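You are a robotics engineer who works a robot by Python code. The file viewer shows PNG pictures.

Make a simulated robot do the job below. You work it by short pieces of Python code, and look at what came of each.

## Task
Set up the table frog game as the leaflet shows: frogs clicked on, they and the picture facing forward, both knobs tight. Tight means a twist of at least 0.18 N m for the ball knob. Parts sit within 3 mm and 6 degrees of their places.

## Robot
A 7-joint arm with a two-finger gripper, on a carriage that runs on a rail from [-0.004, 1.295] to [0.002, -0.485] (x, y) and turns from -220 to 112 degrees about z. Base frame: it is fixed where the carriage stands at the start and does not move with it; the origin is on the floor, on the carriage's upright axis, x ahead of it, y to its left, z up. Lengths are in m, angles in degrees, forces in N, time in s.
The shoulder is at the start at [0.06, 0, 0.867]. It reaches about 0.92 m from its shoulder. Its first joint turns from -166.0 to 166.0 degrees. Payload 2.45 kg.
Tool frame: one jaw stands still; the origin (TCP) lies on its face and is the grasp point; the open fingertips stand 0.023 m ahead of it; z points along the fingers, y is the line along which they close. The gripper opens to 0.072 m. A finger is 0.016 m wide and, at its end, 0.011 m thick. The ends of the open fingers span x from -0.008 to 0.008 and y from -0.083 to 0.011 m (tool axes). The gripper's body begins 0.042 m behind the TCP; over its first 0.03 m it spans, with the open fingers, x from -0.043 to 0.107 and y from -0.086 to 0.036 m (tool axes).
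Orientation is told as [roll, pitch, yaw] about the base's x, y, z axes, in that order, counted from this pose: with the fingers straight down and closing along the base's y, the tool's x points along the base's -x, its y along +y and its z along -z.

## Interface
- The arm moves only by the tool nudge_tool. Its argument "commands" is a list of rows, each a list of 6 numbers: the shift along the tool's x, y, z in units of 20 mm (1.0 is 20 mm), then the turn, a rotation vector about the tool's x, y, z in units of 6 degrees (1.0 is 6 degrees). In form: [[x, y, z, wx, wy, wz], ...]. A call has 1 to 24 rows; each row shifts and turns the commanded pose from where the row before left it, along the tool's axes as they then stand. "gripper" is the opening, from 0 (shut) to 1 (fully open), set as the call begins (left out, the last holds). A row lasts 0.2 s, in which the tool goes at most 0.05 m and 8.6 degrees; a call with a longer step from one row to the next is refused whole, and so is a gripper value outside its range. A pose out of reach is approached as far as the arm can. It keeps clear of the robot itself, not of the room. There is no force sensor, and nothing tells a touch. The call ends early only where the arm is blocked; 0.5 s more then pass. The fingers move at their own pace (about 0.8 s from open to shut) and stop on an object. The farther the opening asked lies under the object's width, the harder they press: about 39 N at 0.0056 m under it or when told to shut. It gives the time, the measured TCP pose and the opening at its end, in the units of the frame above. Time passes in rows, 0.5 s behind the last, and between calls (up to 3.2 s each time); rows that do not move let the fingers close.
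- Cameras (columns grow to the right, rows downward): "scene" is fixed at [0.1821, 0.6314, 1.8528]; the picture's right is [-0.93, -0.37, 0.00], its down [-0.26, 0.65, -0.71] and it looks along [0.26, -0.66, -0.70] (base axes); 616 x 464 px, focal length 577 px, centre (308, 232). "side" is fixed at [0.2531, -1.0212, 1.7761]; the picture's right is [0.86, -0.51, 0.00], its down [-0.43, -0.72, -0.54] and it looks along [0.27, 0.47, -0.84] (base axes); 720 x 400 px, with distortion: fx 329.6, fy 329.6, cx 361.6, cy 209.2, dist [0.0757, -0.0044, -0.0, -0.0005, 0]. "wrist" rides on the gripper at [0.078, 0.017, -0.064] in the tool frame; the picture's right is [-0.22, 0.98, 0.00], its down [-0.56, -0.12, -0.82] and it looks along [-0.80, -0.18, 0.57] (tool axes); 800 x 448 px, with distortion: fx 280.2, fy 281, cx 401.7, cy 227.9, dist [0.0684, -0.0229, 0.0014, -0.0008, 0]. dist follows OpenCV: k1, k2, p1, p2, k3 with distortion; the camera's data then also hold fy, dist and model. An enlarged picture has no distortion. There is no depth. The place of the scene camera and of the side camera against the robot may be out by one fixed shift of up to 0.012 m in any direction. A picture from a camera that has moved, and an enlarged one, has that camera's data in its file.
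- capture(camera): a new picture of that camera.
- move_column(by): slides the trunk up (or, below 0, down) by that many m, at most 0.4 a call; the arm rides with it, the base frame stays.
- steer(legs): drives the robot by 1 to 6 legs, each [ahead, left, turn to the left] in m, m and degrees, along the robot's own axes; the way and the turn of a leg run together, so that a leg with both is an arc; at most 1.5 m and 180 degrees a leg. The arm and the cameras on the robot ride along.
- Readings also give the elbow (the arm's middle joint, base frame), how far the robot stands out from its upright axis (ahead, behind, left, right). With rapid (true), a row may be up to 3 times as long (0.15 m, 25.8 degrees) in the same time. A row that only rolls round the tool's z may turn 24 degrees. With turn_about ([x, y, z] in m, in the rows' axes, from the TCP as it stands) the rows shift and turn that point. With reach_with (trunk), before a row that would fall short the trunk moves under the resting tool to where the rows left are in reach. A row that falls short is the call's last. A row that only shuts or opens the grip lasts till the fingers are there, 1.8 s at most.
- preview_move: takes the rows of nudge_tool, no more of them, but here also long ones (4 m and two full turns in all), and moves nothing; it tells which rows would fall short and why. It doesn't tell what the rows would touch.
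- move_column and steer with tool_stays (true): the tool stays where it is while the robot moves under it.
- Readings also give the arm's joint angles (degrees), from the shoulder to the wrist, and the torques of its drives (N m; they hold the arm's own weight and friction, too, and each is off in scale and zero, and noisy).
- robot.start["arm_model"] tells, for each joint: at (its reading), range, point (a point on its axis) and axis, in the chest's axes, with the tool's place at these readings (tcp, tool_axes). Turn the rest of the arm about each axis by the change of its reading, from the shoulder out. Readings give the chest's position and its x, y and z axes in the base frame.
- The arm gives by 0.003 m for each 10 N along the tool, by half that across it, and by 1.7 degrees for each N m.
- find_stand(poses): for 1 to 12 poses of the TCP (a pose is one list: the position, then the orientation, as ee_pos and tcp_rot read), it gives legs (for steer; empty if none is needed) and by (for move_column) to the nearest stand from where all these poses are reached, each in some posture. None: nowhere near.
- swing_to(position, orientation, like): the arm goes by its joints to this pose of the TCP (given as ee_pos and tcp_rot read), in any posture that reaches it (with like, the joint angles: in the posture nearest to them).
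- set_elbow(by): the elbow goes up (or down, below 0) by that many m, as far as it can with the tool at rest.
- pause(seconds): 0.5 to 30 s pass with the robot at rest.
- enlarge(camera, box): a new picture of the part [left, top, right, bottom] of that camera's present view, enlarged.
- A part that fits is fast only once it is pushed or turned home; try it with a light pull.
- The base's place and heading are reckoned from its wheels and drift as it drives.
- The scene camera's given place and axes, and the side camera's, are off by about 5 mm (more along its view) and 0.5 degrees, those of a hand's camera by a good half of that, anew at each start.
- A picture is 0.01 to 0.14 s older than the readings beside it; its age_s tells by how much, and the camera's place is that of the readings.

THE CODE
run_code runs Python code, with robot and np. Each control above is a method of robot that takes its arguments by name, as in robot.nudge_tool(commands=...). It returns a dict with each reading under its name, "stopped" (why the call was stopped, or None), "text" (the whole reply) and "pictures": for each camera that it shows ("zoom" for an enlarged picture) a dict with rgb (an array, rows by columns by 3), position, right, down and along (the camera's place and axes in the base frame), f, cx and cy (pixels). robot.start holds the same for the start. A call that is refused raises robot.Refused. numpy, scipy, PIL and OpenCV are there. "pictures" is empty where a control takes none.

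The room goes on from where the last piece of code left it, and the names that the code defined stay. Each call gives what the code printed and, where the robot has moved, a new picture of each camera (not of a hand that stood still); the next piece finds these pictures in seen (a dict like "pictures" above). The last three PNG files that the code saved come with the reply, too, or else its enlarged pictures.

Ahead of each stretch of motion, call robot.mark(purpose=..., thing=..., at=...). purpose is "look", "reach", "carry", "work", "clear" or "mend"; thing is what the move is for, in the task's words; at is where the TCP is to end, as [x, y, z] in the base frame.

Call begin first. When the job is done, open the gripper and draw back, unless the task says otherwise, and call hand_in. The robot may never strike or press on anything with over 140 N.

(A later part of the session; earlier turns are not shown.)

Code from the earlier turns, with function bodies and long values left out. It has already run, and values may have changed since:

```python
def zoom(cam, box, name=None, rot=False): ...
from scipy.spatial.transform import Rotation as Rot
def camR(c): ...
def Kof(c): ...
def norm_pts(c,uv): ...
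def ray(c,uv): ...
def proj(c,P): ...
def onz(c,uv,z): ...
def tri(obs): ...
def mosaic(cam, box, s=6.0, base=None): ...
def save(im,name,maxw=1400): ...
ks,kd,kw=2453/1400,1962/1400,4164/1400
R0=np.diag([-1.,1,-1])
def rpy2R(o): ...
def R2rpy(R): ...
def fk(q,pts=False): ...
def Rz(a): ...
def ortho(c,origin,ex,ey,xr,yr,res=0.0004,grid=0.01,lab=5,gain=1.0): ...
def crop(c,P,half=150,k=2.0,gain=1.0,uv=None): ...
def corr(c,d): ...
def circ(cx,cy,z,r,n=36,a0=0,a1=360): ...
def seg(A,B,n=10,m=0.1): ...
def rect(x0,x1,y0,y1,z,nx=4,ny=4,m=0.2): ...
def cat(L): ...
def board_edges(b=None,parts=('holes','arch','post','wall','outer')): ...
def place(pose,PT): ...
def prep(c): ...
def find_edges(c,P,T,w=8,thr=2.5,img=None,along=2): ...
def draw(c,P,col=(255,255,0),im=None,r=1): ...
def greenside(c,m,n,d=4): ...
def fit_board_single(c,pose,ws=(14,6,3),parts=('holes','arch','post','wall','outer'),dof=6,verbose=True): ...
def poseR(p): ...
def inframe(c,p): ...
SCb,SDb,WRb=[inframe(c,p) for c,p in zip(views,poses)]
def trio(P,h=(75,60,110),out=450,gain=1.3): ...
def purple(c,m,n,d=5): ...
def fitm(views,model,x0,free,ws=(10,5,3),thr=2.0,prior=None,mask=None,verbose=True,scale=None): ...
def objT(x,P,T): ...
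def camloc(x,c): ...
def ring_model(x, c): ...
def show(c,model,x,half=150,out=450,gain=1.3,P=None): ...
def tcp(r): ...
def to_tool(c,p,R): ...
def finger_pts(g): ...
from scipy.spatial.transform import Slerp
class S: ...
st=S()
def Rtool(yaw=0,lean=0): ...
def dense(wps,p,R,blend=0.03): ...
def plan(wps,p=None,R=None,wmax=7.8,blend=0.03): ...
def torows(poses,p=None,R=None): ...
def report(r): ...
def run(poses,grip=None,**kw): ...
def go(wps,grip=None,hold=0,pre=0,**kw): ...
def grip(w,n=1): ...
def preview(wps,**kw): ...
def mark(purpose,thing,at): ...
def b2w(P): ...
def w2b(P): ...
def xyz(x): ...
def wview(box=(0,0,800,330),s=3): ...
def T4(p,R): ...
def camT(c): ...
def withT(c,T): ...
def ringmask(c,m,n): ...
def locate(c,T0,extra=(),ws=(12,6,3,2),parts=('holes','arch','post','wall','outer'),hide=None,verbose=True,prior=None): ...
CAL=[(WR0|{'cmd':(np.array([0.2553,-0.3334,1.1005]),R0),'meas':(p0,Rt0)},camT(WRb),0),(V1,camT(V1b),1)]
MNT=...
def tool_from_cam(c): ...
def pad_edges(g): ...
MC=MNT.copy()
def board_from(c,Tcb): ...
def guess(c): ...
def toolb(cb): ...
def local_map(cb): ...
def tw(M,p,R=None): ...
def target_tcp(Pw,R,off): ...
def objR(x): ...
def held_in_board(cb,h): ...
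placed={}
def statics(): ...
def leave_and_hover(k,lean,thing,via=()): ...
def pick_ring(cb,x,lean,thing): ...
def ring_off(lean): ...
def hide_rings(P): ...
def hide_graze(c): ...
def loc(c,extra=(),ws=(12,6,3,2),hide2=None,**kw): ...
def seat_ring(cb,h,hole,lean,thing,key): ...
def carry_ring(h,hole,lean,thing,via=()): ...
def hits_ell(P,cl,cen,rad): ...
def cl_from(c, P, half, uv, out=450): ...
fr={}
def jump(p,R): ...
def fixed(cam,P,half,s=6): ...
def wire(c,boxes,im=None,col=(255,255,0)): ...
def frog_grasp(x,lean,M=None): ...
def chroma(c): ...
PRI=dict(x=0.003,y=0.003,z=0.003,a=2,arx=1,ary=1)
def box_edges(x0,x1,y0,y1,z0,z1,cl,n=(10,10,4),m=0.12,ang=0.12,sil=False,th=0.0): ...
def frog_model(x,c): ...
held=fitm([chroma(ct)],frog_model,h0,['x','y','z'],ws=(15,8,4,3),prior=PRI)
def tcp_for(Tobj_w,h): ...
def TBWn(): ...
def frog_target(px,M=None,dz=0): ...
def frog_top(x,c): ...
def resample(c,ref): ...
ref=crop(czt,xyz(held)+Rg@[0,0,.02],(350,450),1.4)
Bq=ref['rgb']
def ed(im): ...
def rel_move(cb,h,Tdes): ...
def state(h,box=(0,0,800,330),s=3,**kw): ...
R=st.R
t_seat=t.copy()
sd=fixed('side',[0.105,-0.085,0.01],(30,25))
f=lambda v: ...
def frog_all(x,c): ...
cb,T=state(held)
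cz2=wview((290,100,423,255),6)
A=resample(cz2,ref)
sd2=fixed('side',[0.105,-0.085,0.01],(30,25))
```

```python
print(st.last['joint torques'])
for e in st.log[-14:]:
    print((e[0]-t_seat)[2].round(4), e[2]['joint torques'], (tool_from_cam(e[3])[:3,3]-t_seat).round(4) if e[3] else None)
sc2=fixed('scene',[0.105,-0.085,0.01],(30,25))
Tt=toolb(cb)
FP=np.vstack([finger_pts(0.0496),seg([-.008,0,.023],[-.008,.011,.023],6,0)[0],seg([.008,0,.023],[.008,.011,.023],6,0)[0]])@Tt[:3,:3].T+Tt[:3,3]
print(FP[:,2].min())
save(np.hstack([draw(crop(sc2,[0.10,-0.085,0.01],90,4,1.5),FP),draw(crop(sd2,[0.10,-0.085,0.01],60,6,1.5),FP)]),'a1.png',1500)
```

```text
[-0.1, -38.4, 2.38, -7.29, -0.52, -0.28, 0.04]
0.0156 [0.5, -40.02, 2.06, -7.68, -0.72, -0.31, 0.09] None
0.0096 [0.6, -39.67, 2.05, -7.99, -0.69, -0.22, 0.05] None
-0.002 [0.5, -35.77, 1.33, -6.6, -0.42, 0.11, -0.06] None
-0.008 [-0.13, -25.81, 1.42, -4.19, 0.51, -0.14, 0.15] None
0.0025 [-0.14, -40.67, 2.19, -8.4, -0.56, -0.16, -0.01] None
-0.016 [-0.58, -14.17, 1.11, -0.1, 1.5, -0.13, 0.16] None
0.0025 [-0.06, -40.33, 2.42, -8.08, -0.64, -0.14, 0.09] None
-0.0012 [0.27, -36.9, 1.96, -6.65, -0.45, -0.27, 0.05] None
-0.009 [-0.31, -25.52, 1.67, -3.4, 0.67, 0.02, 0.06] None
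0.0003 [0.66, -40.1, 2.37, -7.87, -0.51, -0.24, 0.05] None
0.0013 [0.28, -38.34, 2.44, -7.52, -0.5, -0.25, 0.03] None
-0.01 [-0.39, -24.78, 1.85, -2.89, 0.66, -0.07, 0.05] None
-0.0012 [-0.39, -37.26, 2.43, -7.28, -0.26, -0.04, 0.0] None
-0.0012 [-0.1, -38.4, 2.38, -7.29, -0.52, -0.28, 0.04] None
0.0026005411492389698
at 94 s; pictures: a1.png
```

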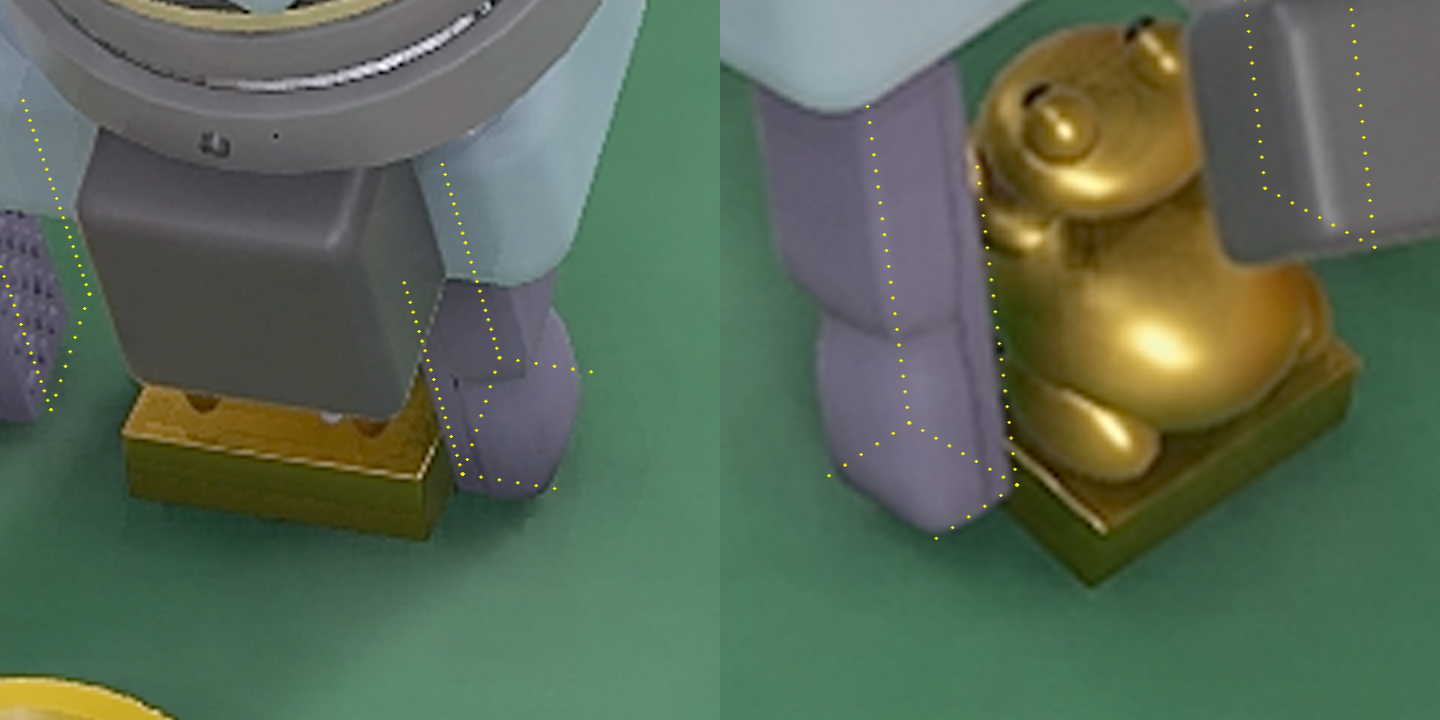

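```python
def frog_grasp(x,lean,M=None):
    M=TBWn() if M is None else M
    yaw=x['a']+np.degrees(np.arctan2(M[1,0],M[0,0])); R=Rtool(yaw,lean)
    tipz=0.0022+0.008*abs(np.sin(np.radians(lean)))
    tip=tw(M,xyz(x))[0]+Rz(yaw)@np.array([0,x['w']/2+0.0024,tipz])
    return tip-R@[0,0,0.023],R
def check_frog(px,k):
    P=[px,-0.085,0.01]; cs=[fixed('scene',P,(30,25)),fixed('side',P,(30,25))]
    def m(x,c):
        o=frog_all(x,c); cl=camloc(x,c); Pl=(o[0]-xyz(x))@objR(x); s=x['w']/0.0468
        V=o[2]&~hits_ell(Pl,cl,np.array([-0.001,0,x['h']+0.016*s]),np.array([0.0215,0.0215,0.017])*s)&~hits_ell(Pl,cl,np.array([0.010*s,0,x['h']+0.033*s]),np.array([0.017,0.02,0.016])*s)
        return o[0],o[1],V
    x=fitm(cs,m,dict(fr[k],x=px,y=-0.085,z=0.0005,a=90),['x','y','z','a'],ws=(6,4,2),thr=1.5,prior=PRI)
    save(np.hstack([show(c,m,x,h,450,P=P) for c,h in zip(cs,(90,60))]),'a2.png'); return x
g,R=frog_grasp(fr['frog2'],0)
mark('reach','big frog',g)
ty=st.R[:,1]; Rm=Slerp([0,1],Rot.from_matrix([st.R,R]))([0.55])[0].as_matrix()
wps=[(st.p+0.003*ty+[0,0,0.002],None,0.004,0.001),(np.r_[(st.p+0.004*ty)[:2],0.915],None,0.03),([0.68,-0.27,0.915],Rm),(np.r_[g[:2],0.90],R),(g+[0,0,0.045],R,0.03)]
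r=preview(wps); assert 'every row' in r['text']
go(wps,grip=0.060)
c=wview((130,0,670,290)); cb=withT(c,guess(c))
x=fitm([chroma(cb)],frog_model,fr['frog2'],['x','y','z','a'],ws=(15,8,4,3),prior=PRI); print(xyz(x)-xyz(fr['frog2']))
save(show(cb,frog_model,x,250,600,P=xyz(x)+[0,0,.01]),'a1.png')
placed['frog1']=check_frog(0.105,'frog1')
```

```text
19 rows: every row is in reach
t=98.2 tcp [0.6653 0.0058 0.8264] [0.1, -0.1, 6.6] err mm [ 1.1 -0.2 -2.5] deg [-0.1 -0.1 -0.1] grip 0.0597 q [-19.0, 74.4, 36.5, 45.0, -61.1, 81.7, 15.9] chest [-0.0004, -0.3554, 1.0171] 
x=28.77(0.03) y=364.37(0.02) z=-70.90(0.09) a=-1.79(0.03) | n [52] med 0.10 in 0.92
[ 0.0011  0.     -0.001 ]
x=104.74(0.04) y=-84.58(0.05) z=0.03(0.06) a=90.31(0.16) | n [80, 75] med 0.29 in 0.86
at 98 s; pictures: scene, wrist, side, a1.png, a2.png
```

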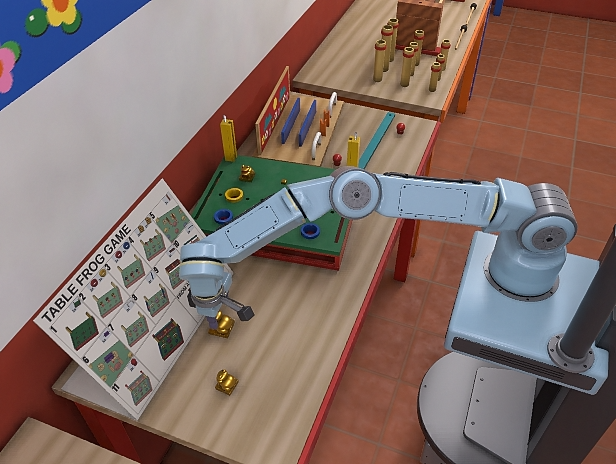

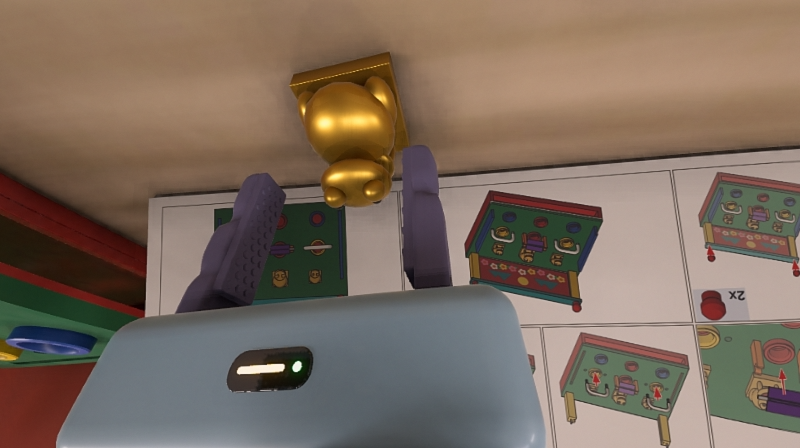

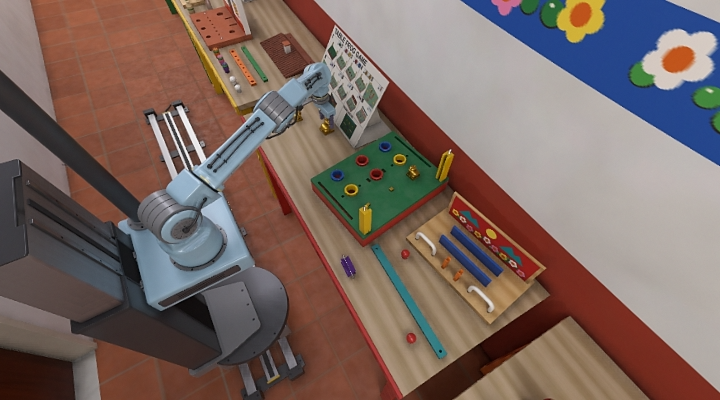

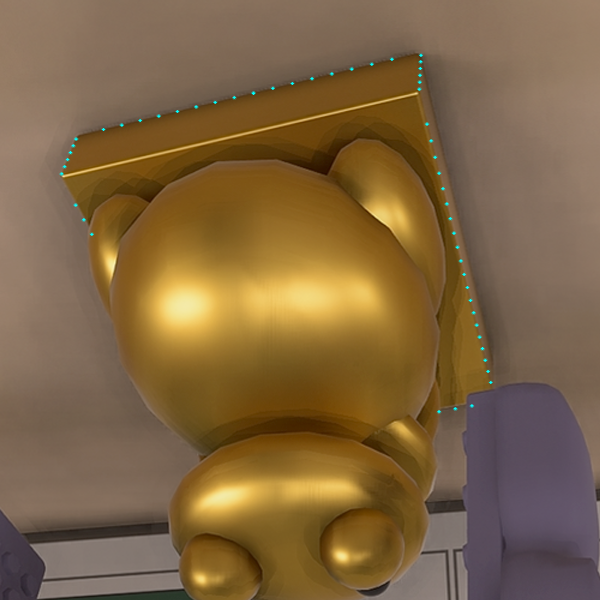

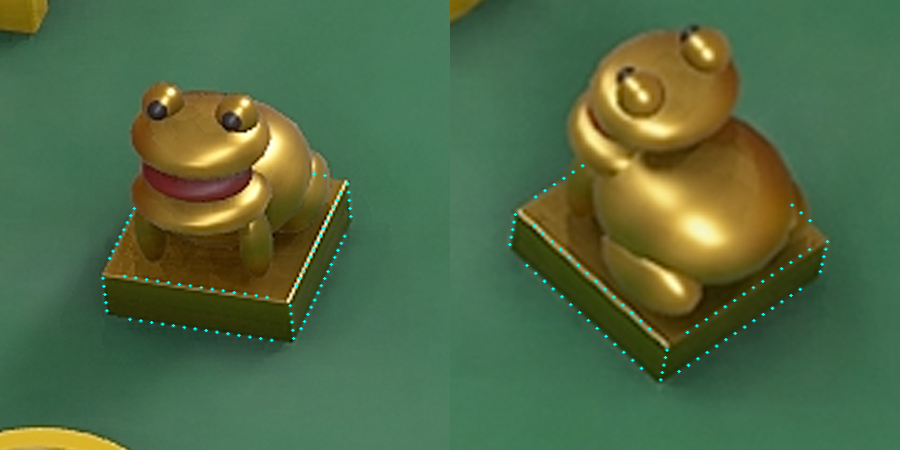

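```python
def pick_frog(cb,x,k,thing):
    g,R=frog_grasp(x,0,local_map(cb)); mark('reach',thing,g)
    go([(g,R,0.014)]); grip(x['w']-0.008,1)
    c=wview((250,60,460,270),4); ct=withT(c,MC)
    Rg=R0.T; h0=dict(fr[k],a=0,arx=0,ary=0,Rb=Rg,x=0,y=-x['w']/2-0.001,z=0.0254)
    h=fitm([chroma(ct)],frog_model,h0,['x','y','z'],ws=(15,8,4,3),prior=PRI)
    save(show(ct,frog_model,h,330,700,P=xyz(h)+Rg@[0,0,.015]),'a2.png'); return h,ct
def carry_frog(h,px,thing,via,z=0.89):
    t,R=tcp_for(frog_target(px),h); mark('carry',thing,t)
    Rm=Slerp([0,1],Rot.from_matrix([st.R,R]))([0.6])[0].as_matrix()
    wps=[(np.r_[st.p[:2],z],None),(np.r_[via,z],Rm),(t+Rz(8.3)@[0.006*(px<0),0.02,0]+[0,0,0.033],R),(t+[0,0,0.015],R,0.015)]
    r=preview(wps); assert 'every row' in r['text']
    go(wps)
    c=wview((0,0,800,330)); cb=loc(c,ws=(20,10,5,3,2)); CAL.append((c,camT(cb),1))
    T=held_in_board(cb,h); print('held in board',(T[:3,3]*1000).round(2),Rot.from_matrix(T[:3,:3]).as_euler('xyz',degrees=True).round(2))
    save(draw(cb,board_edges()[0]),'a1.png',1000); return cb,T
held,ct=pick_frog(cb,x,'frog2','big frog')
cb,T=carry_frog(held,0,'big frog',(0.66,-0.25))
print(st.last['joint torques'])
ref=crop(ct,xyz(held)+[0,0,-0.02],(260,330),1.2); cz=wview((250,60,460,270),4)
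save(np.dstack([ed(resample(cz,ref)),ed(ref['rgb']),ed(ref['rgb'])]),'a3.png',600)
```

```text
t=99.5 tcp [0.666  0.0074 0.7848] [0.1, -0.1, 6.6] err mm [ 2.   1.3 -0.3] deg [-0.1 -0.1 -0.1] grip 0.0597 q [-19.5, 78.2, 35.8, 44.1, -60.6, 78.0, 17.3] chest [-0.0004, -0.3553, 1.0171] 
t=100.6 tcp [0.666  0.0072 0.7849] [0.2, -0.1, 6.6] err mm [ 2.   1.1 -0.2] deg [-0.2 -0.1 -0.1] grip 0.0466 q [-19.4, 78.1, 35.8, 44.2, -60.6, 77.9, 17.3] chest [-0.0004, -0.3554, 1.0171] 
x=-0.02(0.08) y=-24.38(0.06) z=26.05(0.14) | n [37] med 0.62 in 0.92
18 rows: every row is in reach
t=104.6 tcp [ 0.6815 -0.473   0.8699] [0.0, 0.0, 98.4] err mm [ 1.1 -1.3  0.3] deg [ 0.   0.  -0.1] grip 0.0466 q [34.0, 63.3, 47.4, 73.7, -68.3, 74.1, -100.6] chest [0.0001, -0.3566, 1.0158] 
locate d mm [-0.89 -1.73 -1.69] deg [0.02 0.12 0.12] sd [0.03 0.02 0.01] n [174] med 0.13 in 1.00
held in board [  1.69 -87.59  14.53] [ 0.11 -0.07 90.16]
[-0.02, -35.67, 6.27, -6.3, -0.07, -0.28, 0.05]
at 105 s; pictures: scene, wrist, side, a2.png, a1.png, a3.png
```

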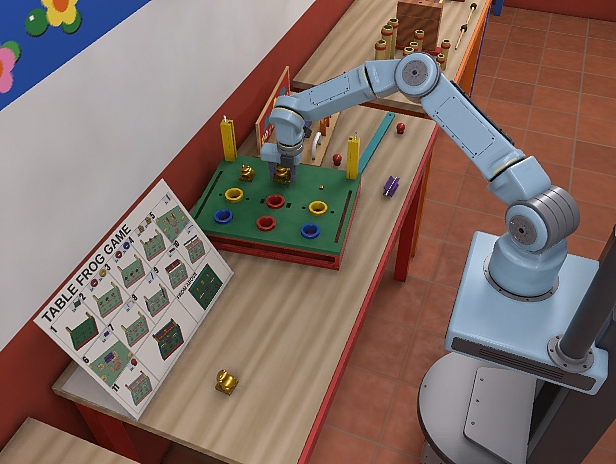

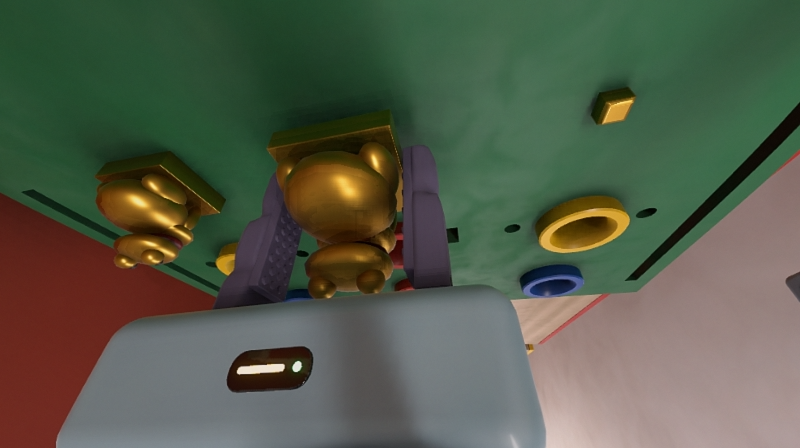

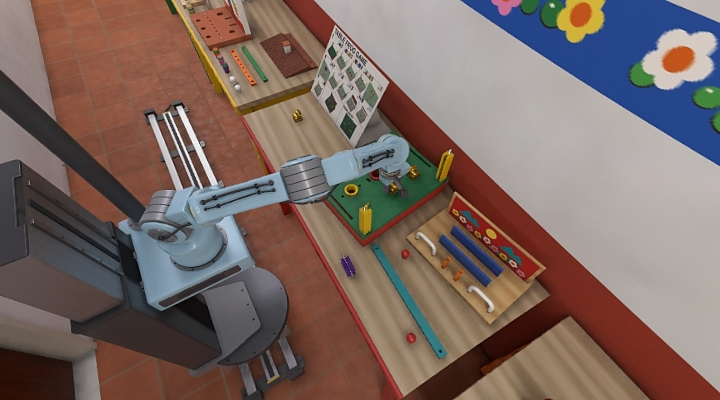

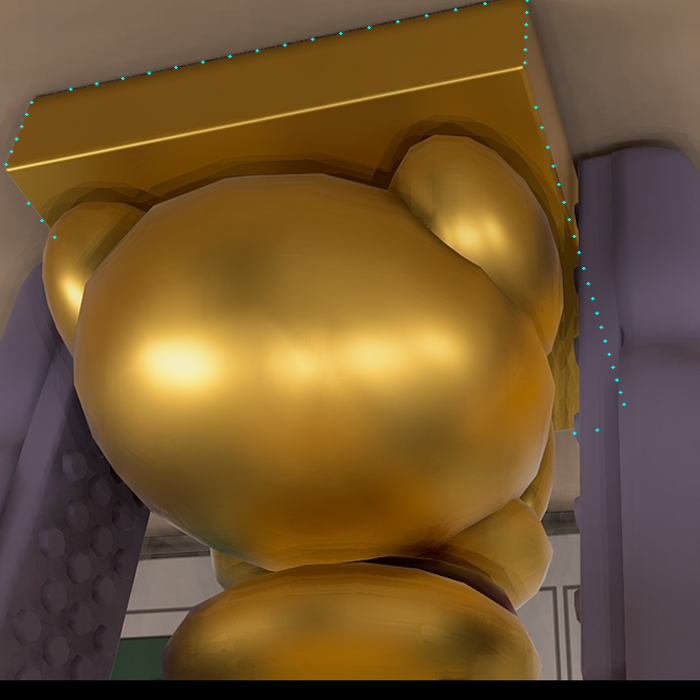

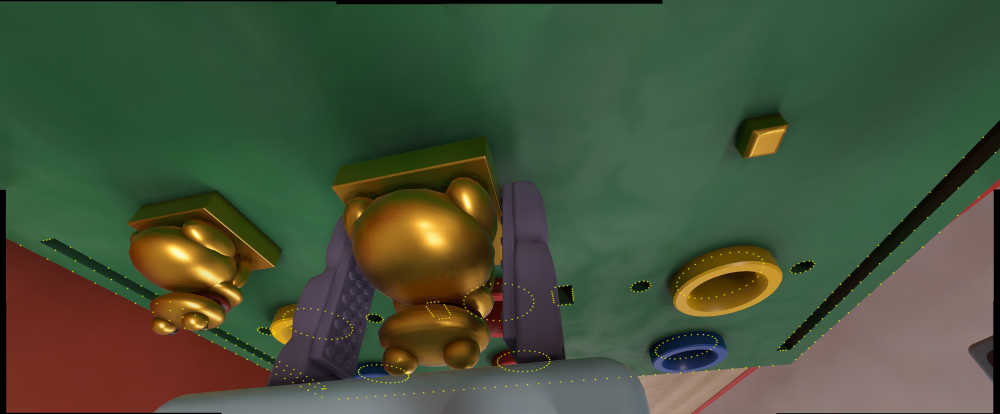

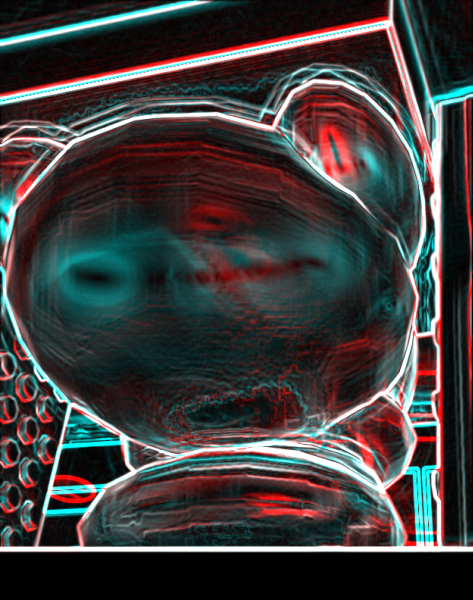

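```python
def shift_to(cb,T,Pdes): return st.p+local_map(cb)[:3,:3]@(np.asarray(Pdes)-T[:3,3])
t=shift_to(cb,T,[0,-0.085,0.0095]); mark('carry','big frog',t-[0,0,.0095])
go([(t,None,0.006)])
cb,T=state(held)
def overlay_fixed(model,x,P,half=(90,60),name='a2.png',box=(30,25)):
    cs=[fixed('scene',P,box),fixed('side',P,box)]
    save(np.hstack([show(c,model,x,h,600,P=P) for c,h in zip(cs,half)]),name); return cs
def asobj(h,T): return dict(h,x=T[0,3],y=T[1,3],z=T[2,3],Rb=T[:3,:3],a=0,arx=0,ary=0)
cs=overlay_fixed(frog_all,asobj(held,T),[0,-0.085,0.015])
```

```text
t=105.2 tcp [ 0.6804 -0.4693  0.8646] [0.0, 0.0, 98.5] err mm [ 2.  0. -0.] deg [ 0.   0.  -0.2] grip 0.0466 q [34.5, 63.9, 48.7, 74.5, -69.9, 74.2, -99.3] chest [0.0001, -0.3565, 1.0153] 
locate d mm [-1.16 -1.21 -2.84] deg [-0.03  0.08  0.11] sd [0.03 0.02 0.01] n [168] med 0.13 in 1.00
held in board [  0.11 -84.68  10.22] [ 0.09 -0.07 90.18]
at 105 s; pictures: scene, wrist, side, a2.png
```

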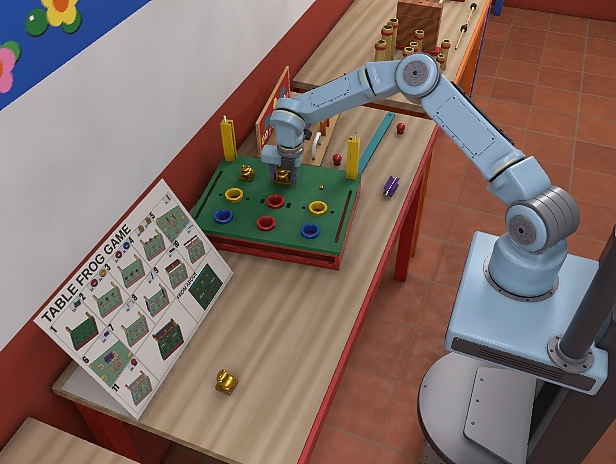

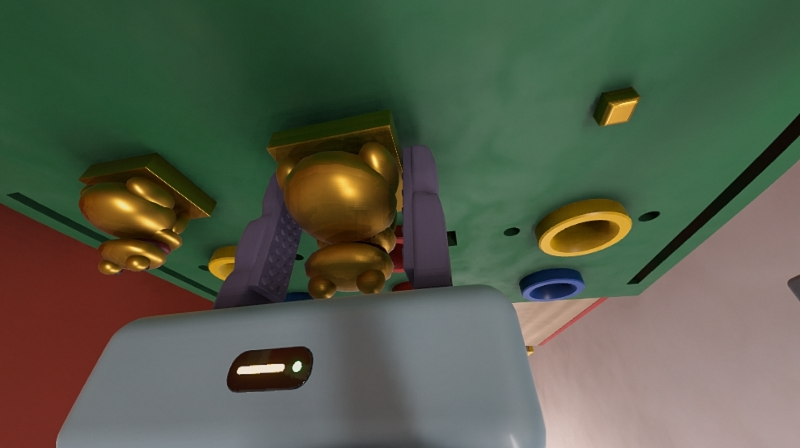

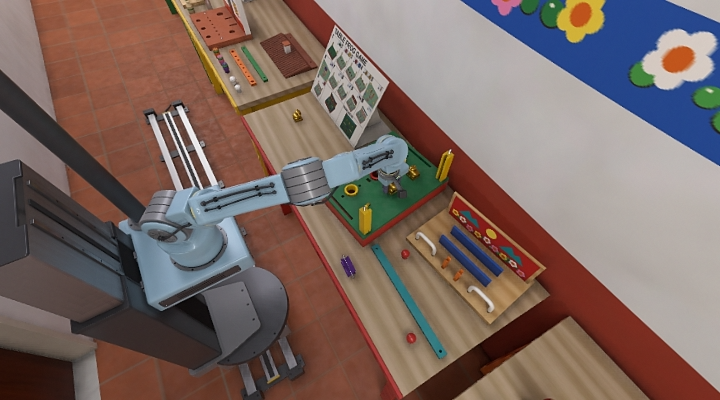

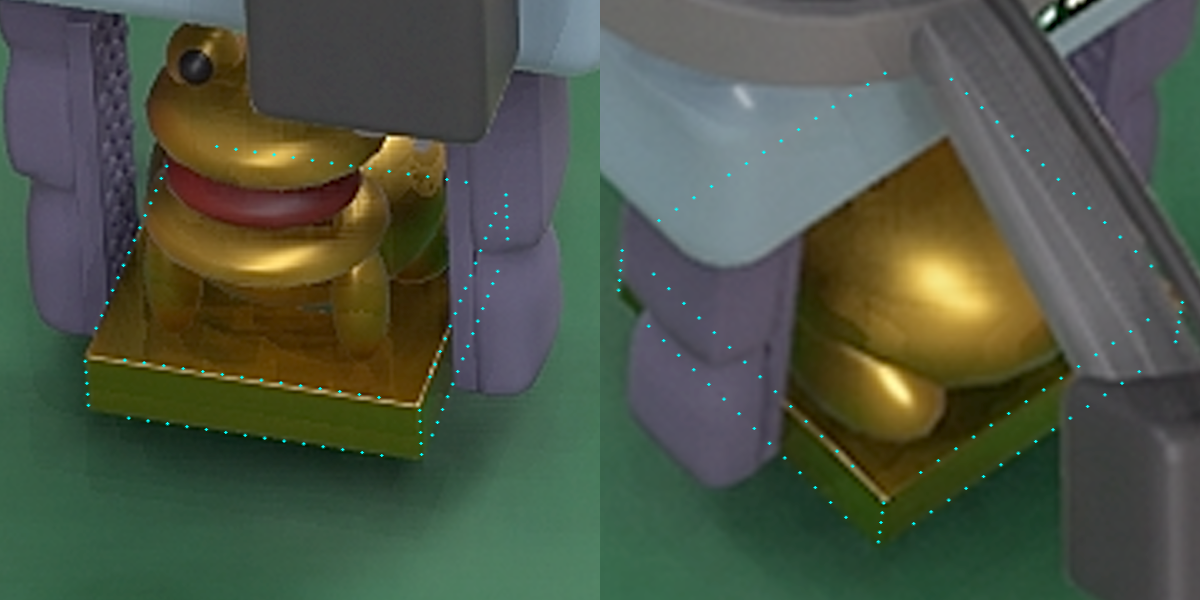

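```python
def click_frog(cb,T,px,thing):
    ts=shift_to(cb,T,[px,-0.085,0]); mark('work',thing,ts)
    go([(ts+[0,0,0.006],None,0.004),(ts+[0,0,-0.009],None,0.004)],hold=1,blend=0.001); print(st.last['joint torques'])
    cb,T=state(held)
    assert T[2,3]<0.0008
    go([(ts+[0,0,-0.0012],None,0.003)]); print(st.last['joint torques'])
    return ts
ts=click_frog(cb,T,0,'big frog')
cb,T=state(held)
cs=overlay_fixed(frog_all,asobj(held,T),[0,-0.085,0.015])
```

```text
t=106.6 tcp [ 0.6795 -0.4687  0.8548] [-0.2, 0.0, 98.4] err mm [1.1 1.  9.4] deg [ 0.2 -0.  -0.1] grip 0.0466 q [34.3, 64.8, 48.1, 74.5, -70.0, 72.9, -98.6] chest [0.0006, -0.3555, 1.0155] 
[-0.38, -22.4, 3.21, -2.41, -0.14, -0.55, 0.0]
locate d mm [ 0.24 -0.78 -0.4 ] deg [0.05 0.15 0.14] sd [0.03 0.02 0.01] n [159] med 0.11 in 1.00
held in board [ -0.05 -84.86   0.04] [-0.05 -0.04 90.13]
t=107.5 tcp [ 0.6795 -0.4687  0.8548] [-0.2, 0.0, 98.4] err mm [1.1 1.  1.6] deg [ 0.2 -0.  -0.1] grip 0.0466 q [34.4, 64.6, 48.1, 74.7, -69.8, 72.8, -98.6] chest [0.0001, -0.3549, 1.0154] 
[0.6, -31.87, 5.99, -5.12, 0.19, -0.28, -0.15]
locate d mm [ 0.31 -0.71 -0.47] deg [0.05 0.14 0.14] sd [0.03 0.02 0.01] n [160] med 0.11 in 1.00
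held in board [ -0.04 -84.86   0.04] [-0.04 -0.05 90.13]
at 108 s; pictures: scene, wrist, side, a2.png
```

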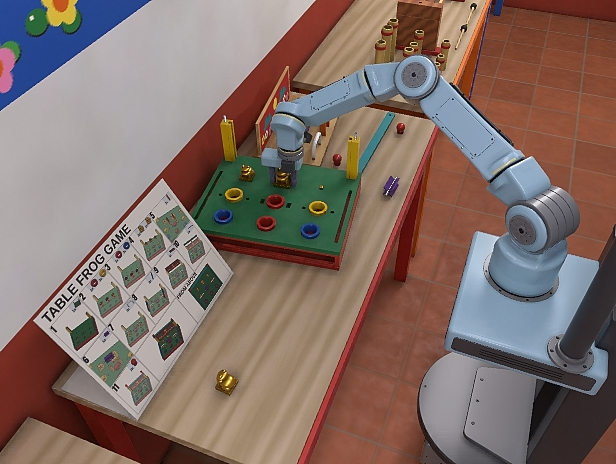

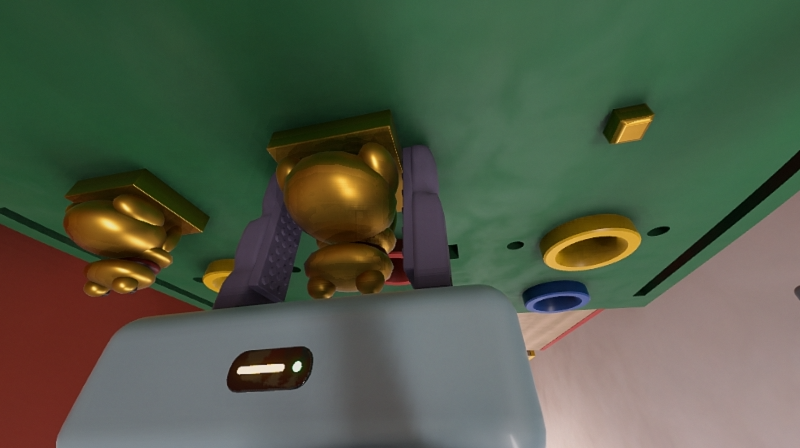

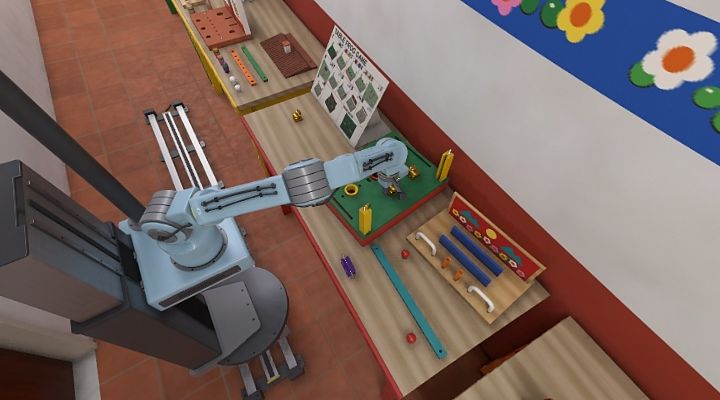

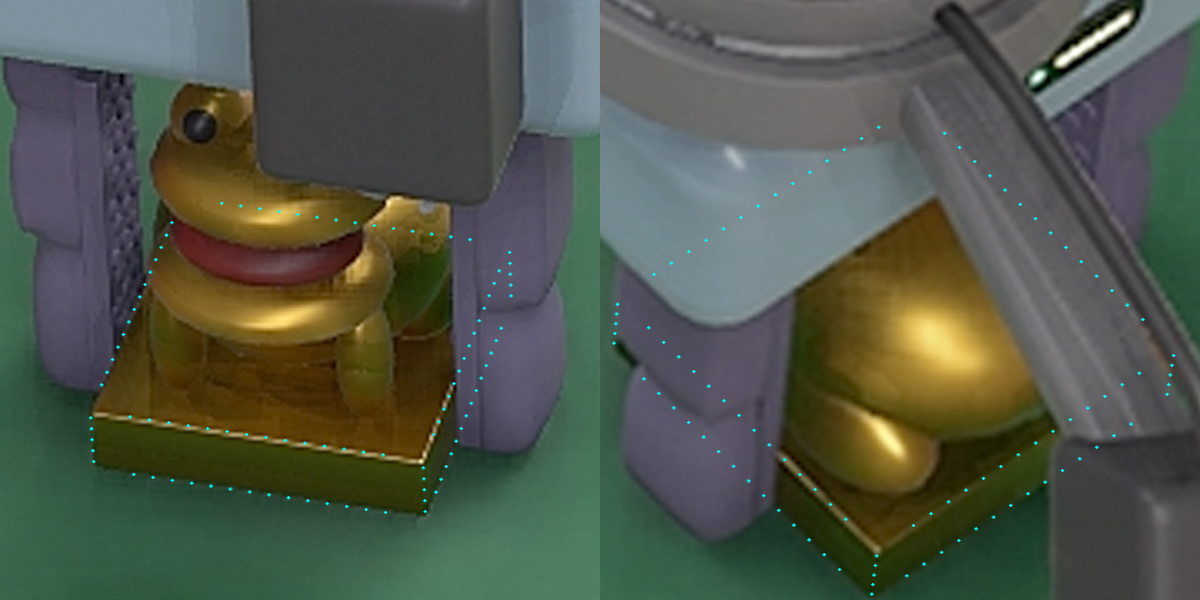

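```python
go([(ts+[0,0,0.0012],None,0.0012)]); print(st.last['joint torques'])
cb,T=state(held)
save(draw(cb,board_edges()[0]),'a1.png',500)
```

```text
t=108.4 tcp [ 0.6795 -0.4687  0.8548] [-0.2, 0.0, 98.4] err mm [ 1.1  1.  -0.8] deg [ 0.2 -0.  -0.1] grip 0.0466 q [34.4, 64.6, 48.1, 74.8, -69.8, 72.7, -98.5] chest [0.0005, -0.355, 1.0155] 
[0.14, -36.23, 6.61, -6.79, 0.1, -0.02, -0.15]
locate d mm [ 0.28 -0.72 -0.47] deg [0.06 0.16 0.16] sd [0.03 0.02 0.01] n [160] med 0.12 in 1.00
held in board [ -0.04 -84.85   0.04] [-0.02 -0.06 90.13]
at 108 s; pictures: scene, wrist, side, a1.png
```

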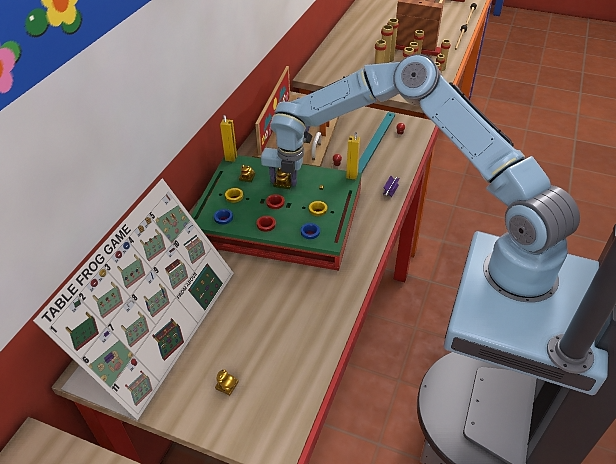

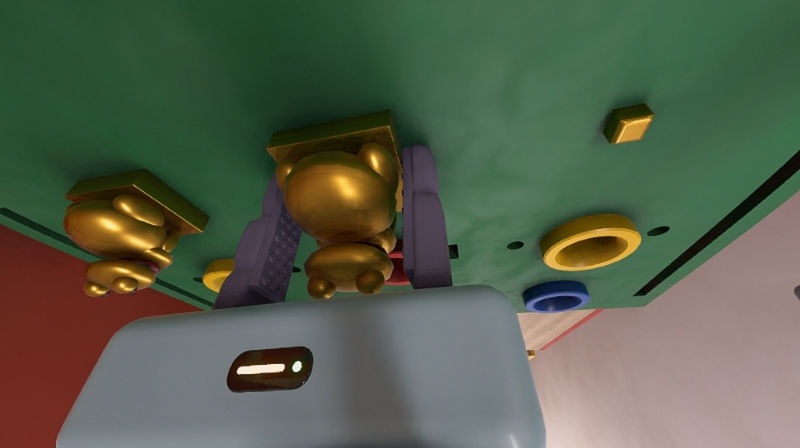

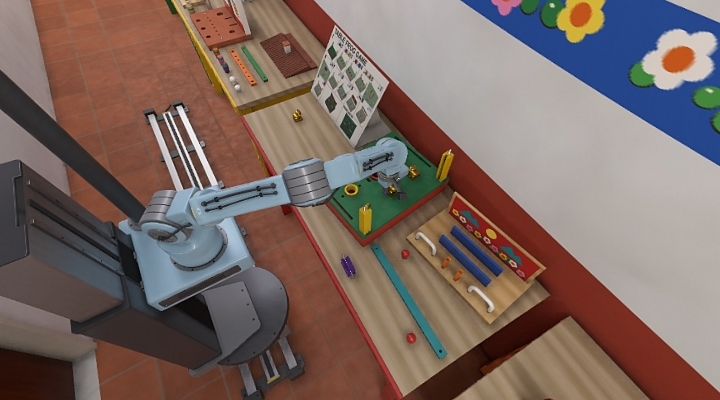

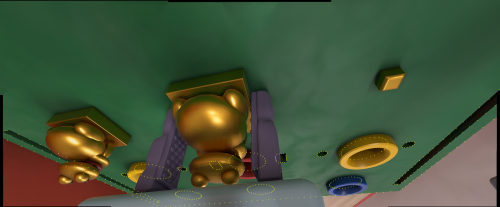

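```python
go([(ts+[0,0,0.0030],None,0.001)]); print(st.last['joint torques'])
cb,T=state(held)
save(draw(cb,board_edges()[0]),'a1.png',500)
```

```text
t=109.1 tcp [ 0.6797 -0.4698  0.8559] [-0.1, 0.0, 98.4] err mm [ 1.3 -0.1 -1.5] deg [ 0.1 -0.  -0.1] grip 0.0466 q [34.3, 64.4, 48.1, 74.6, -69.7, 73.1, -98.9] chest [0.0005, -0.355, 1.0156] 
[-0.25, -35.06, 6.02, -6.81, 0.02, -0.1, -0.06]
locate d mm [-0.32 -0.68 -1.76] deg [0.03 0.04 0.12] sd [0.03 0.02 0.01] n [160] med 0.12 in 1.00
held in board [  0.16 -85.03   2.26] [ 0.07 -0.08 90.17]
at 109 s; pictures: scene, wrist, side, a1.png
```

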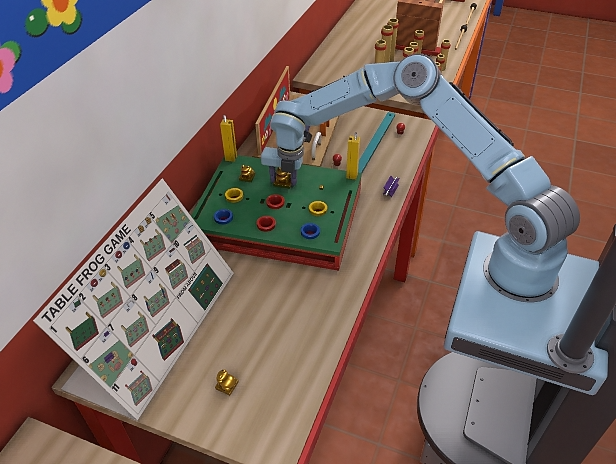

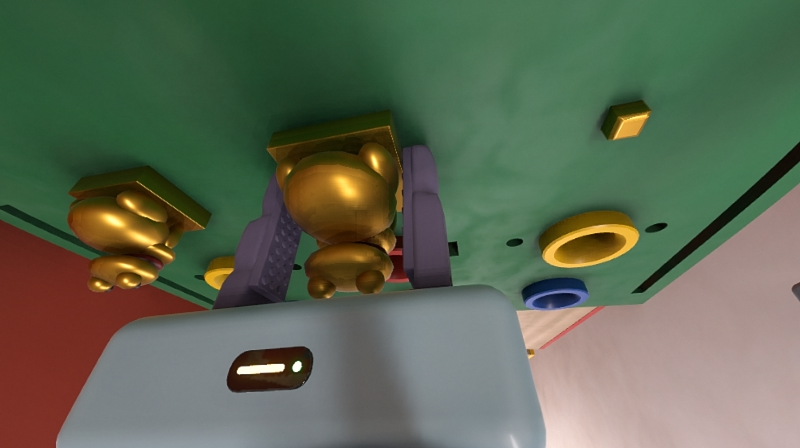

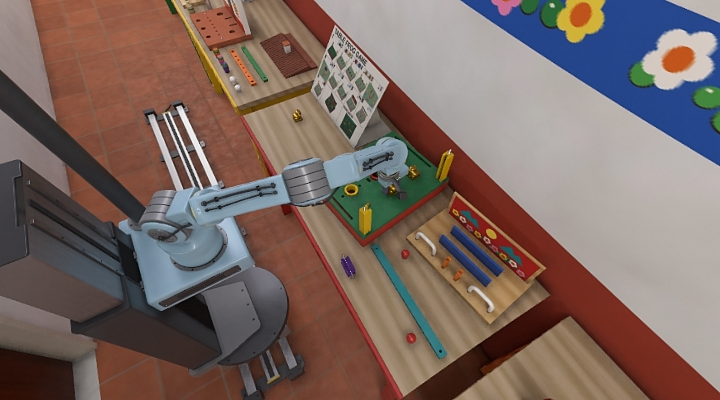

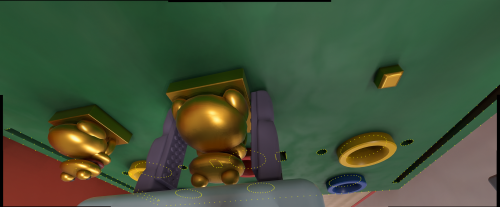

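```python
mark('work','big frog',ts)
go([(ts+[0,0,-0.009],None,0.004)],hold=1)
go([(ts+[0,0,-0.0008],None,0.004)])
mark('clear','big frog',ts+[0,0,0.07]); grip(0.058)
g,R=frog_grasp(fr['frog3'],0)
mark('reach','small frog',g)
ty=st.R[:,1]; Rm=Slerp([0,1],Rot.from_matrix([st.R,R]))([0.55])[0].as_matrix()
wps=[(st.p+0.003*ty+[0,0,0.002],None,0.004,0.001),(np.r_[(st.p+0.004*ty)[:2],0.925],None,0.03,0.012),([0.64,-0.22,0.915],Rm),(np.r_[g[:2],0.88],R),(g+[0,0,0.038],R,0.03)]
r=preview(wps); assert 'every row' in r['text']
go(wps)
c=wview((130,0,670,290)); cb=withT(c,guess(c))
x=fitm([chroma(cb)],frog_model,fr['frog3'],['x','y','z','a'],ws=(15,8,4,3),prior=PRI); print(xyz(x)-xyz(fr['frog3']))
save(show(cb,frog_model,x,250,600,P=xyz(x)+[0,0,.01]),'a1.png')
placed['frog2']=check_frog(0,'frog2')
```

```text
t=110.3 tcp [ 0.6794 -0.4705  0.8549] [-0.3, 0.0, 98.4] err mm [ 1.  -0.8  9.5] deg [ 0.3 -0.  -0.1] grip 0.0466 q [34.2, 64.7, 47.9, 74.6, -69.7, 72.5, -98.5] chest [0.0, -0.3558, 1.0154] 
t=111.3 tcp [ 0.6794 -0.4705  0.8548] [-0.3, 0.0, 98.4] err mm [ 1.  -0.8  1.2] deg [ 0.3 -0.  -0.1] grip 0.0466 q [34.3, 64.5, 47.8, 74.9, -69.5, 72.3, -98.5] chest [0.0007, -0.3555, 1.0159] 
t=111.9 tcp [ 0.678  -0.4695  0.8544] [0.1, 0.0, 98.4] err mm [-0.4  0.2  0.8] deg [-0.1  0.  -0.1] grip 0.0576 q [34.1, 64.6, 47.6, 74.5, -69.5, 72.9, -98.9] chest [0.0006, -0.3556, 1.0161] 
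22 rows: every row is in reach
t=116.8 tcp [0.5902 0.1289 0.82  ] [-0.1, -0.2, -3.5] err mm [ 1.6  1.1 -1.8] deg [ 0.1 -0.2  0.1] grip 0.0576 q [-33.8, 77.5, 32.5, 36.6, -58.3, 84.9, 32.6] chest [0.0015, -0.356, 1.0181] 
x=-31.00(0.04) y=501.64(0.03) z=-70.67(0.10) a=-11.78(0.04) | n [53] med 0.12 in 0.92
[ 0.0018  0.0001 -0.0007]
x=0.01(0.07) y=-84.74(0.09) z=-0.47(0.12) a=90.60(0.22) | n [79, 77] med 0.48 in 0.88
at 117 s; pictures: scene, wrist, side, a1.png, a2.png
```

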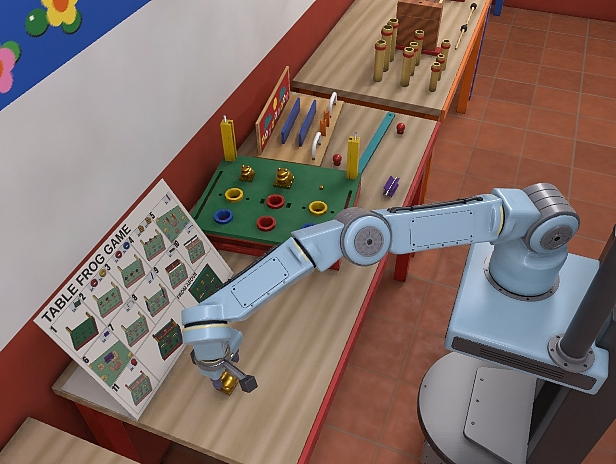

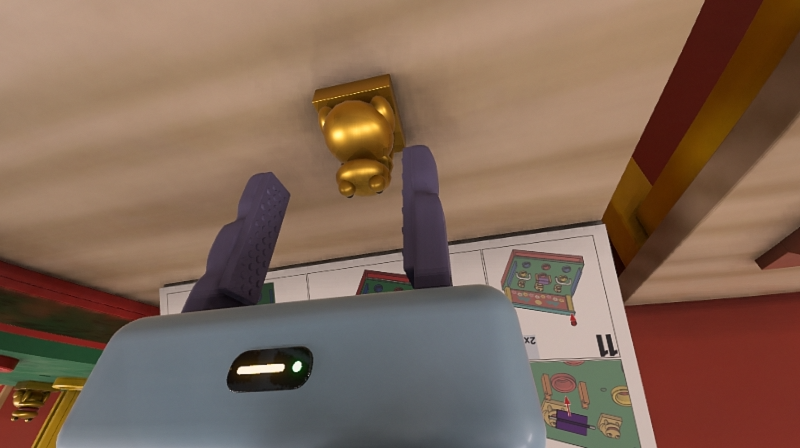

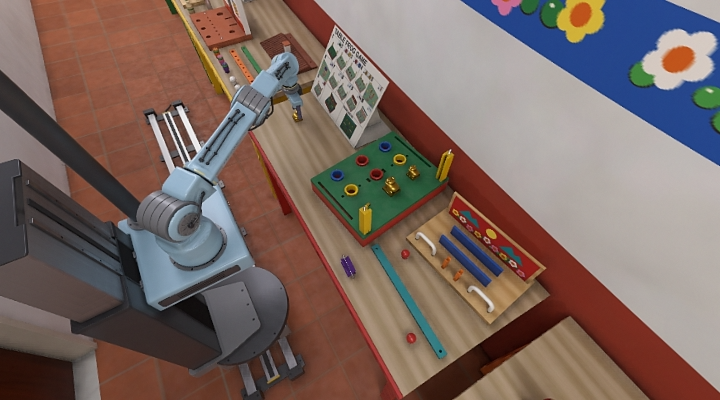

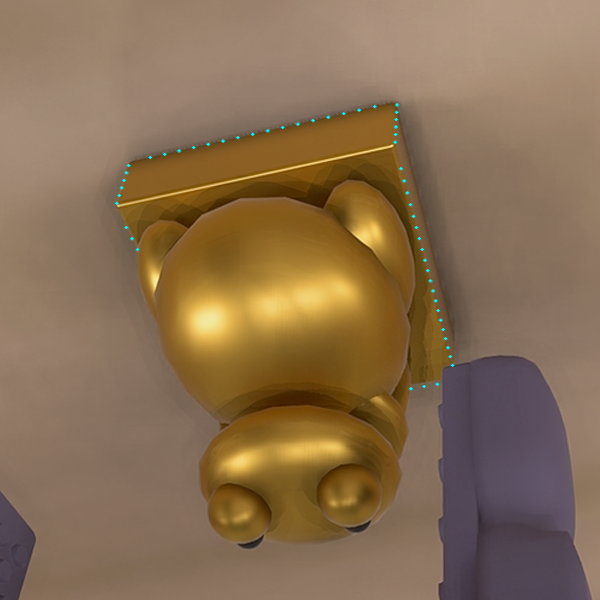

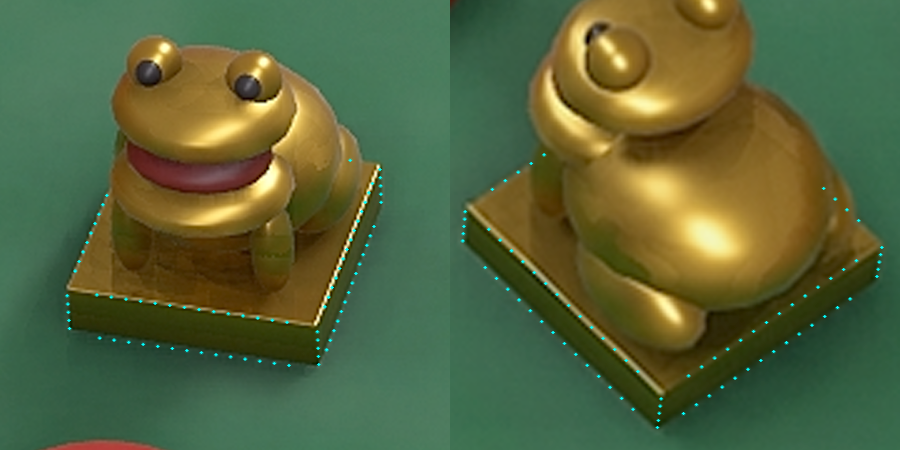

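```python
def boxpts(x0,x1,y0,y1,z0,z1,d=0.004):
    g=[np.linspace(a,b,max(2,int(abs(b-a)/d)+1)) for a,b in ((x0,x1),(y0,y1),(z0,z1))]
    I=np.stack(np.meshgrid(*[np.arange(len(v)) for v in g],indexing='ij'),-1).reshape(-1,3)
    m=np.zeros(len(I),bool)
    for k in range(3): m|=(I[:,k]==0)|(I[:,k]==len(g[k])-1)
    I=I[m]; return np.stack([g[k][I[:,k]] for k in range(3)],1)
def cylpts(r,z0,z1): return np.array([[r*np.cos(a),r*np.sin(a),z] for a in np.linspace(0,6.283,40) for z in np.linspace(z0,z1,8)])
def hand_pts(g):
    cam=boxpts(-.0125,.0125,-.0125,.0125,-.025,0)@MNT[:3,:3].T+MNT[:3,3]
    br=np.vstack([np.linspace([.033,.007,-.092],[.08,.018,-.076],12)+o for o in ([0,.007,0],[0,-.007,0],[0,0,.007],[0,0,-.007])])
    u=np.random.RandomState(0).randn(500,3); u/=np.linalg.norm(u,axis=1,keepdims=True)
    return dict(fix=boxpts(-.008,.008,-.001,.012,-.042,.023,.003),mov=boxpts(-.008,.008,-g-.014,-g-.001,-.042,.023,.003),body=boxpts(-.021,.021,-.086,.021,-.08,-.042),
      box=boxpts(-.043,-.02,-.018,.018,-.088,-.048),collar=cylpts(.038,-.115,-.075),cam=np.vstack([cam,br]),wrist=np.vstack([cylpts(.045,-.16,-.115),u*0.075+[0,0,-.195]]))
ENV={'pillarR':(-.191,-.162,-.168,-.142,0,.13),'pillarL':(.162,.191,-.168,-.142,0,.13),'studR':(-.184,-.176,-.159,-.151,.13,.147),'studL':(.176,.184,-.159,-.151,.13,.147),
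 'board':(-.2,.2,-.175,.135,-.07,0),'table':(-.5,.5,-.7,.7,-.1,-.07),
 'frog1':(.087,.123,-.103,-.066,0,.047),'frog2':(-.0235,.0235,-.1085,-.060,0,.058),
 'rack':(-.067,.139,-.598,-.242,-.07,-.05),'picture':(.119,.128,-.59,-.254,-.05,.062),'wall1':(.065,.074,-.522,-.322,-.05,-.008),'wall2':(.010,.019,-.522,-.322,-.05,-.008)}
for i in (-1,0,1):
    for j in (0,1): ENV['ring%d%d'%(i,j)]=(i*.115-.024,i*.115+.024,j*.085-.024,j*.085+.024,0,.01)
def sdbox(P,b):
    lo=np.array(b[0::2]);hi=np.array(b[1::2]); q=np.abs(P-(lo+hi)/2)-(hi-lo)/2
    return np.linalg.norm(np.maximum(q,0),axis=1)+np.minimum(q.max(1),0)
def sd_leaflet(Pw):
    n=np.array([-0.869,0,0.495]); d=(Pw-[0.716,0,0.76])@n
    return np.maximum.reduce([d,-0.172-Pw[:,1],Pw[:,1]-0.246,Pw[:,2]-1.027])
def clearance(poses,g,extra=None,skip=(),lim=0.012,sub=3,p0=None,M=None):
    H=hand_pts(g)
    if extra is not None: H['held']=extra
    Mi=np.linalg.inv(TBWn() if M is None else M); seq=[]; prev=(st.p,st.R) if p0 is None else p0
    for p,R in poses:
        sl=Slerp([0,1],Rot.from_matrix([prev[1],R]))
        for s in np.linspace(0,1,sub+1)[1:]: seq.append((prev[0]+(p-prev[0])*s,sl(s).as_matrix()))
        prev=(p,R)
    best={}
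    for i,(p,R) in enumerate(seq):
        for hn,P in H.items():
            Pw=P@R.T+p; Pb=Pw@Mi[:3,:3].T+Mi[:3,3]; cen=Pb.mean(0,keepdims=True); rad=np.linalg.norm(Pb-cen,axis=1).max()
            ds={en:sdbox(Pb,b).min() for en,b in ENV.items() if en not in skip and sdbox(cen,b)[0]<rad+lim}
            ds['leaflet']=sd_leaflet(Pw).min(); ds['roomwall']=(WALLX-Pw[:,0]).min()
            for en,d in ds.items():
                if d<lim and d<best.get((hn,en),(1,))[0]: best[(hn,en)]=(d,i//sub+1)
    print('clearance:',', '.join('%s-%s %.1f@%d'%(k[0],k[1],v[0]*1000,v[1]) for k,v in sorted(best.items(),key=lambda kv:kv[1][0])) or 'all > %g mm'%(lim*1000),'| rows',len(poses))
    return best
tc=b2w(onz(SDb,np.array([(1328,884),(1100,660)])*kd,-0.07)); print('table far edge',tc)
WALLX=0.935
held,ct=pick_frog(cb,x,'frog3','small frog')
t,R=tcp_for(frog_target(-0.105),held); z=0.89
Rm=Slerp([0,1],Rot.from_matrix([st.R,R]))([0.7])[0].as_matrix()
wps=[(np.r_[st.p[:2],z],None),([0.585,-0.2,z],Rm),(np.r_[(t+Rz(8.3)@[0.006,0.075,0])[:2],z],R),(t+Rz(8.3)@[0.004,0.015,0]+[0,0,0.028],R,0.03),(t+[0,0,0.015],R,0.015)]
clearance(plan(wps),0.036,boxpts(-.018,.018,-.037,-.001,0.016,.026)); r=preview(wps)
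```

```text
table far edge [[ 0.9406 -1.0096  0.7586]
 [ 0.9224 -0.7845  0.7586]]
t=118.0 tcp [0.5902 0.1265 0.7836] [-0.1, -0.1, -3.4] err mm [ 1.9 -0.2 -1.9] deg [ 0.1 -0.1 -0.1] grip 0.0576 q [-32.9, 80.9, 35.4, 37.0, -61.4, 81.8, 34.9] chest [0.0011, -0.3553, 1.02] 
t=118.7 tcp [0.5894 0.1261 0.7852] [0.0, -0.1, -3.5] err mm [ 1.1 -0.6 -0.3] deg [-0.  -0.1 -0. ] grip 0.0356 q [-32.9, 80.8, 35.4, 37.0, -61.4, 81.9, 34.8] chest [0.001, -0.3554, 1.02] 
x=-0.58(0.05) y=-19.05(0.03) z=26.49(0.08) | n [36] med 0.28 in 0.92
clearance: cam-pillarR 6.2@20, held-table 7.5@1, fix-table 10.5@1, mov-table 10.5@1 | rows 22
22 rows: every row is in reach
at 119 s; pictures: scene, wrist, side, a2.png
```

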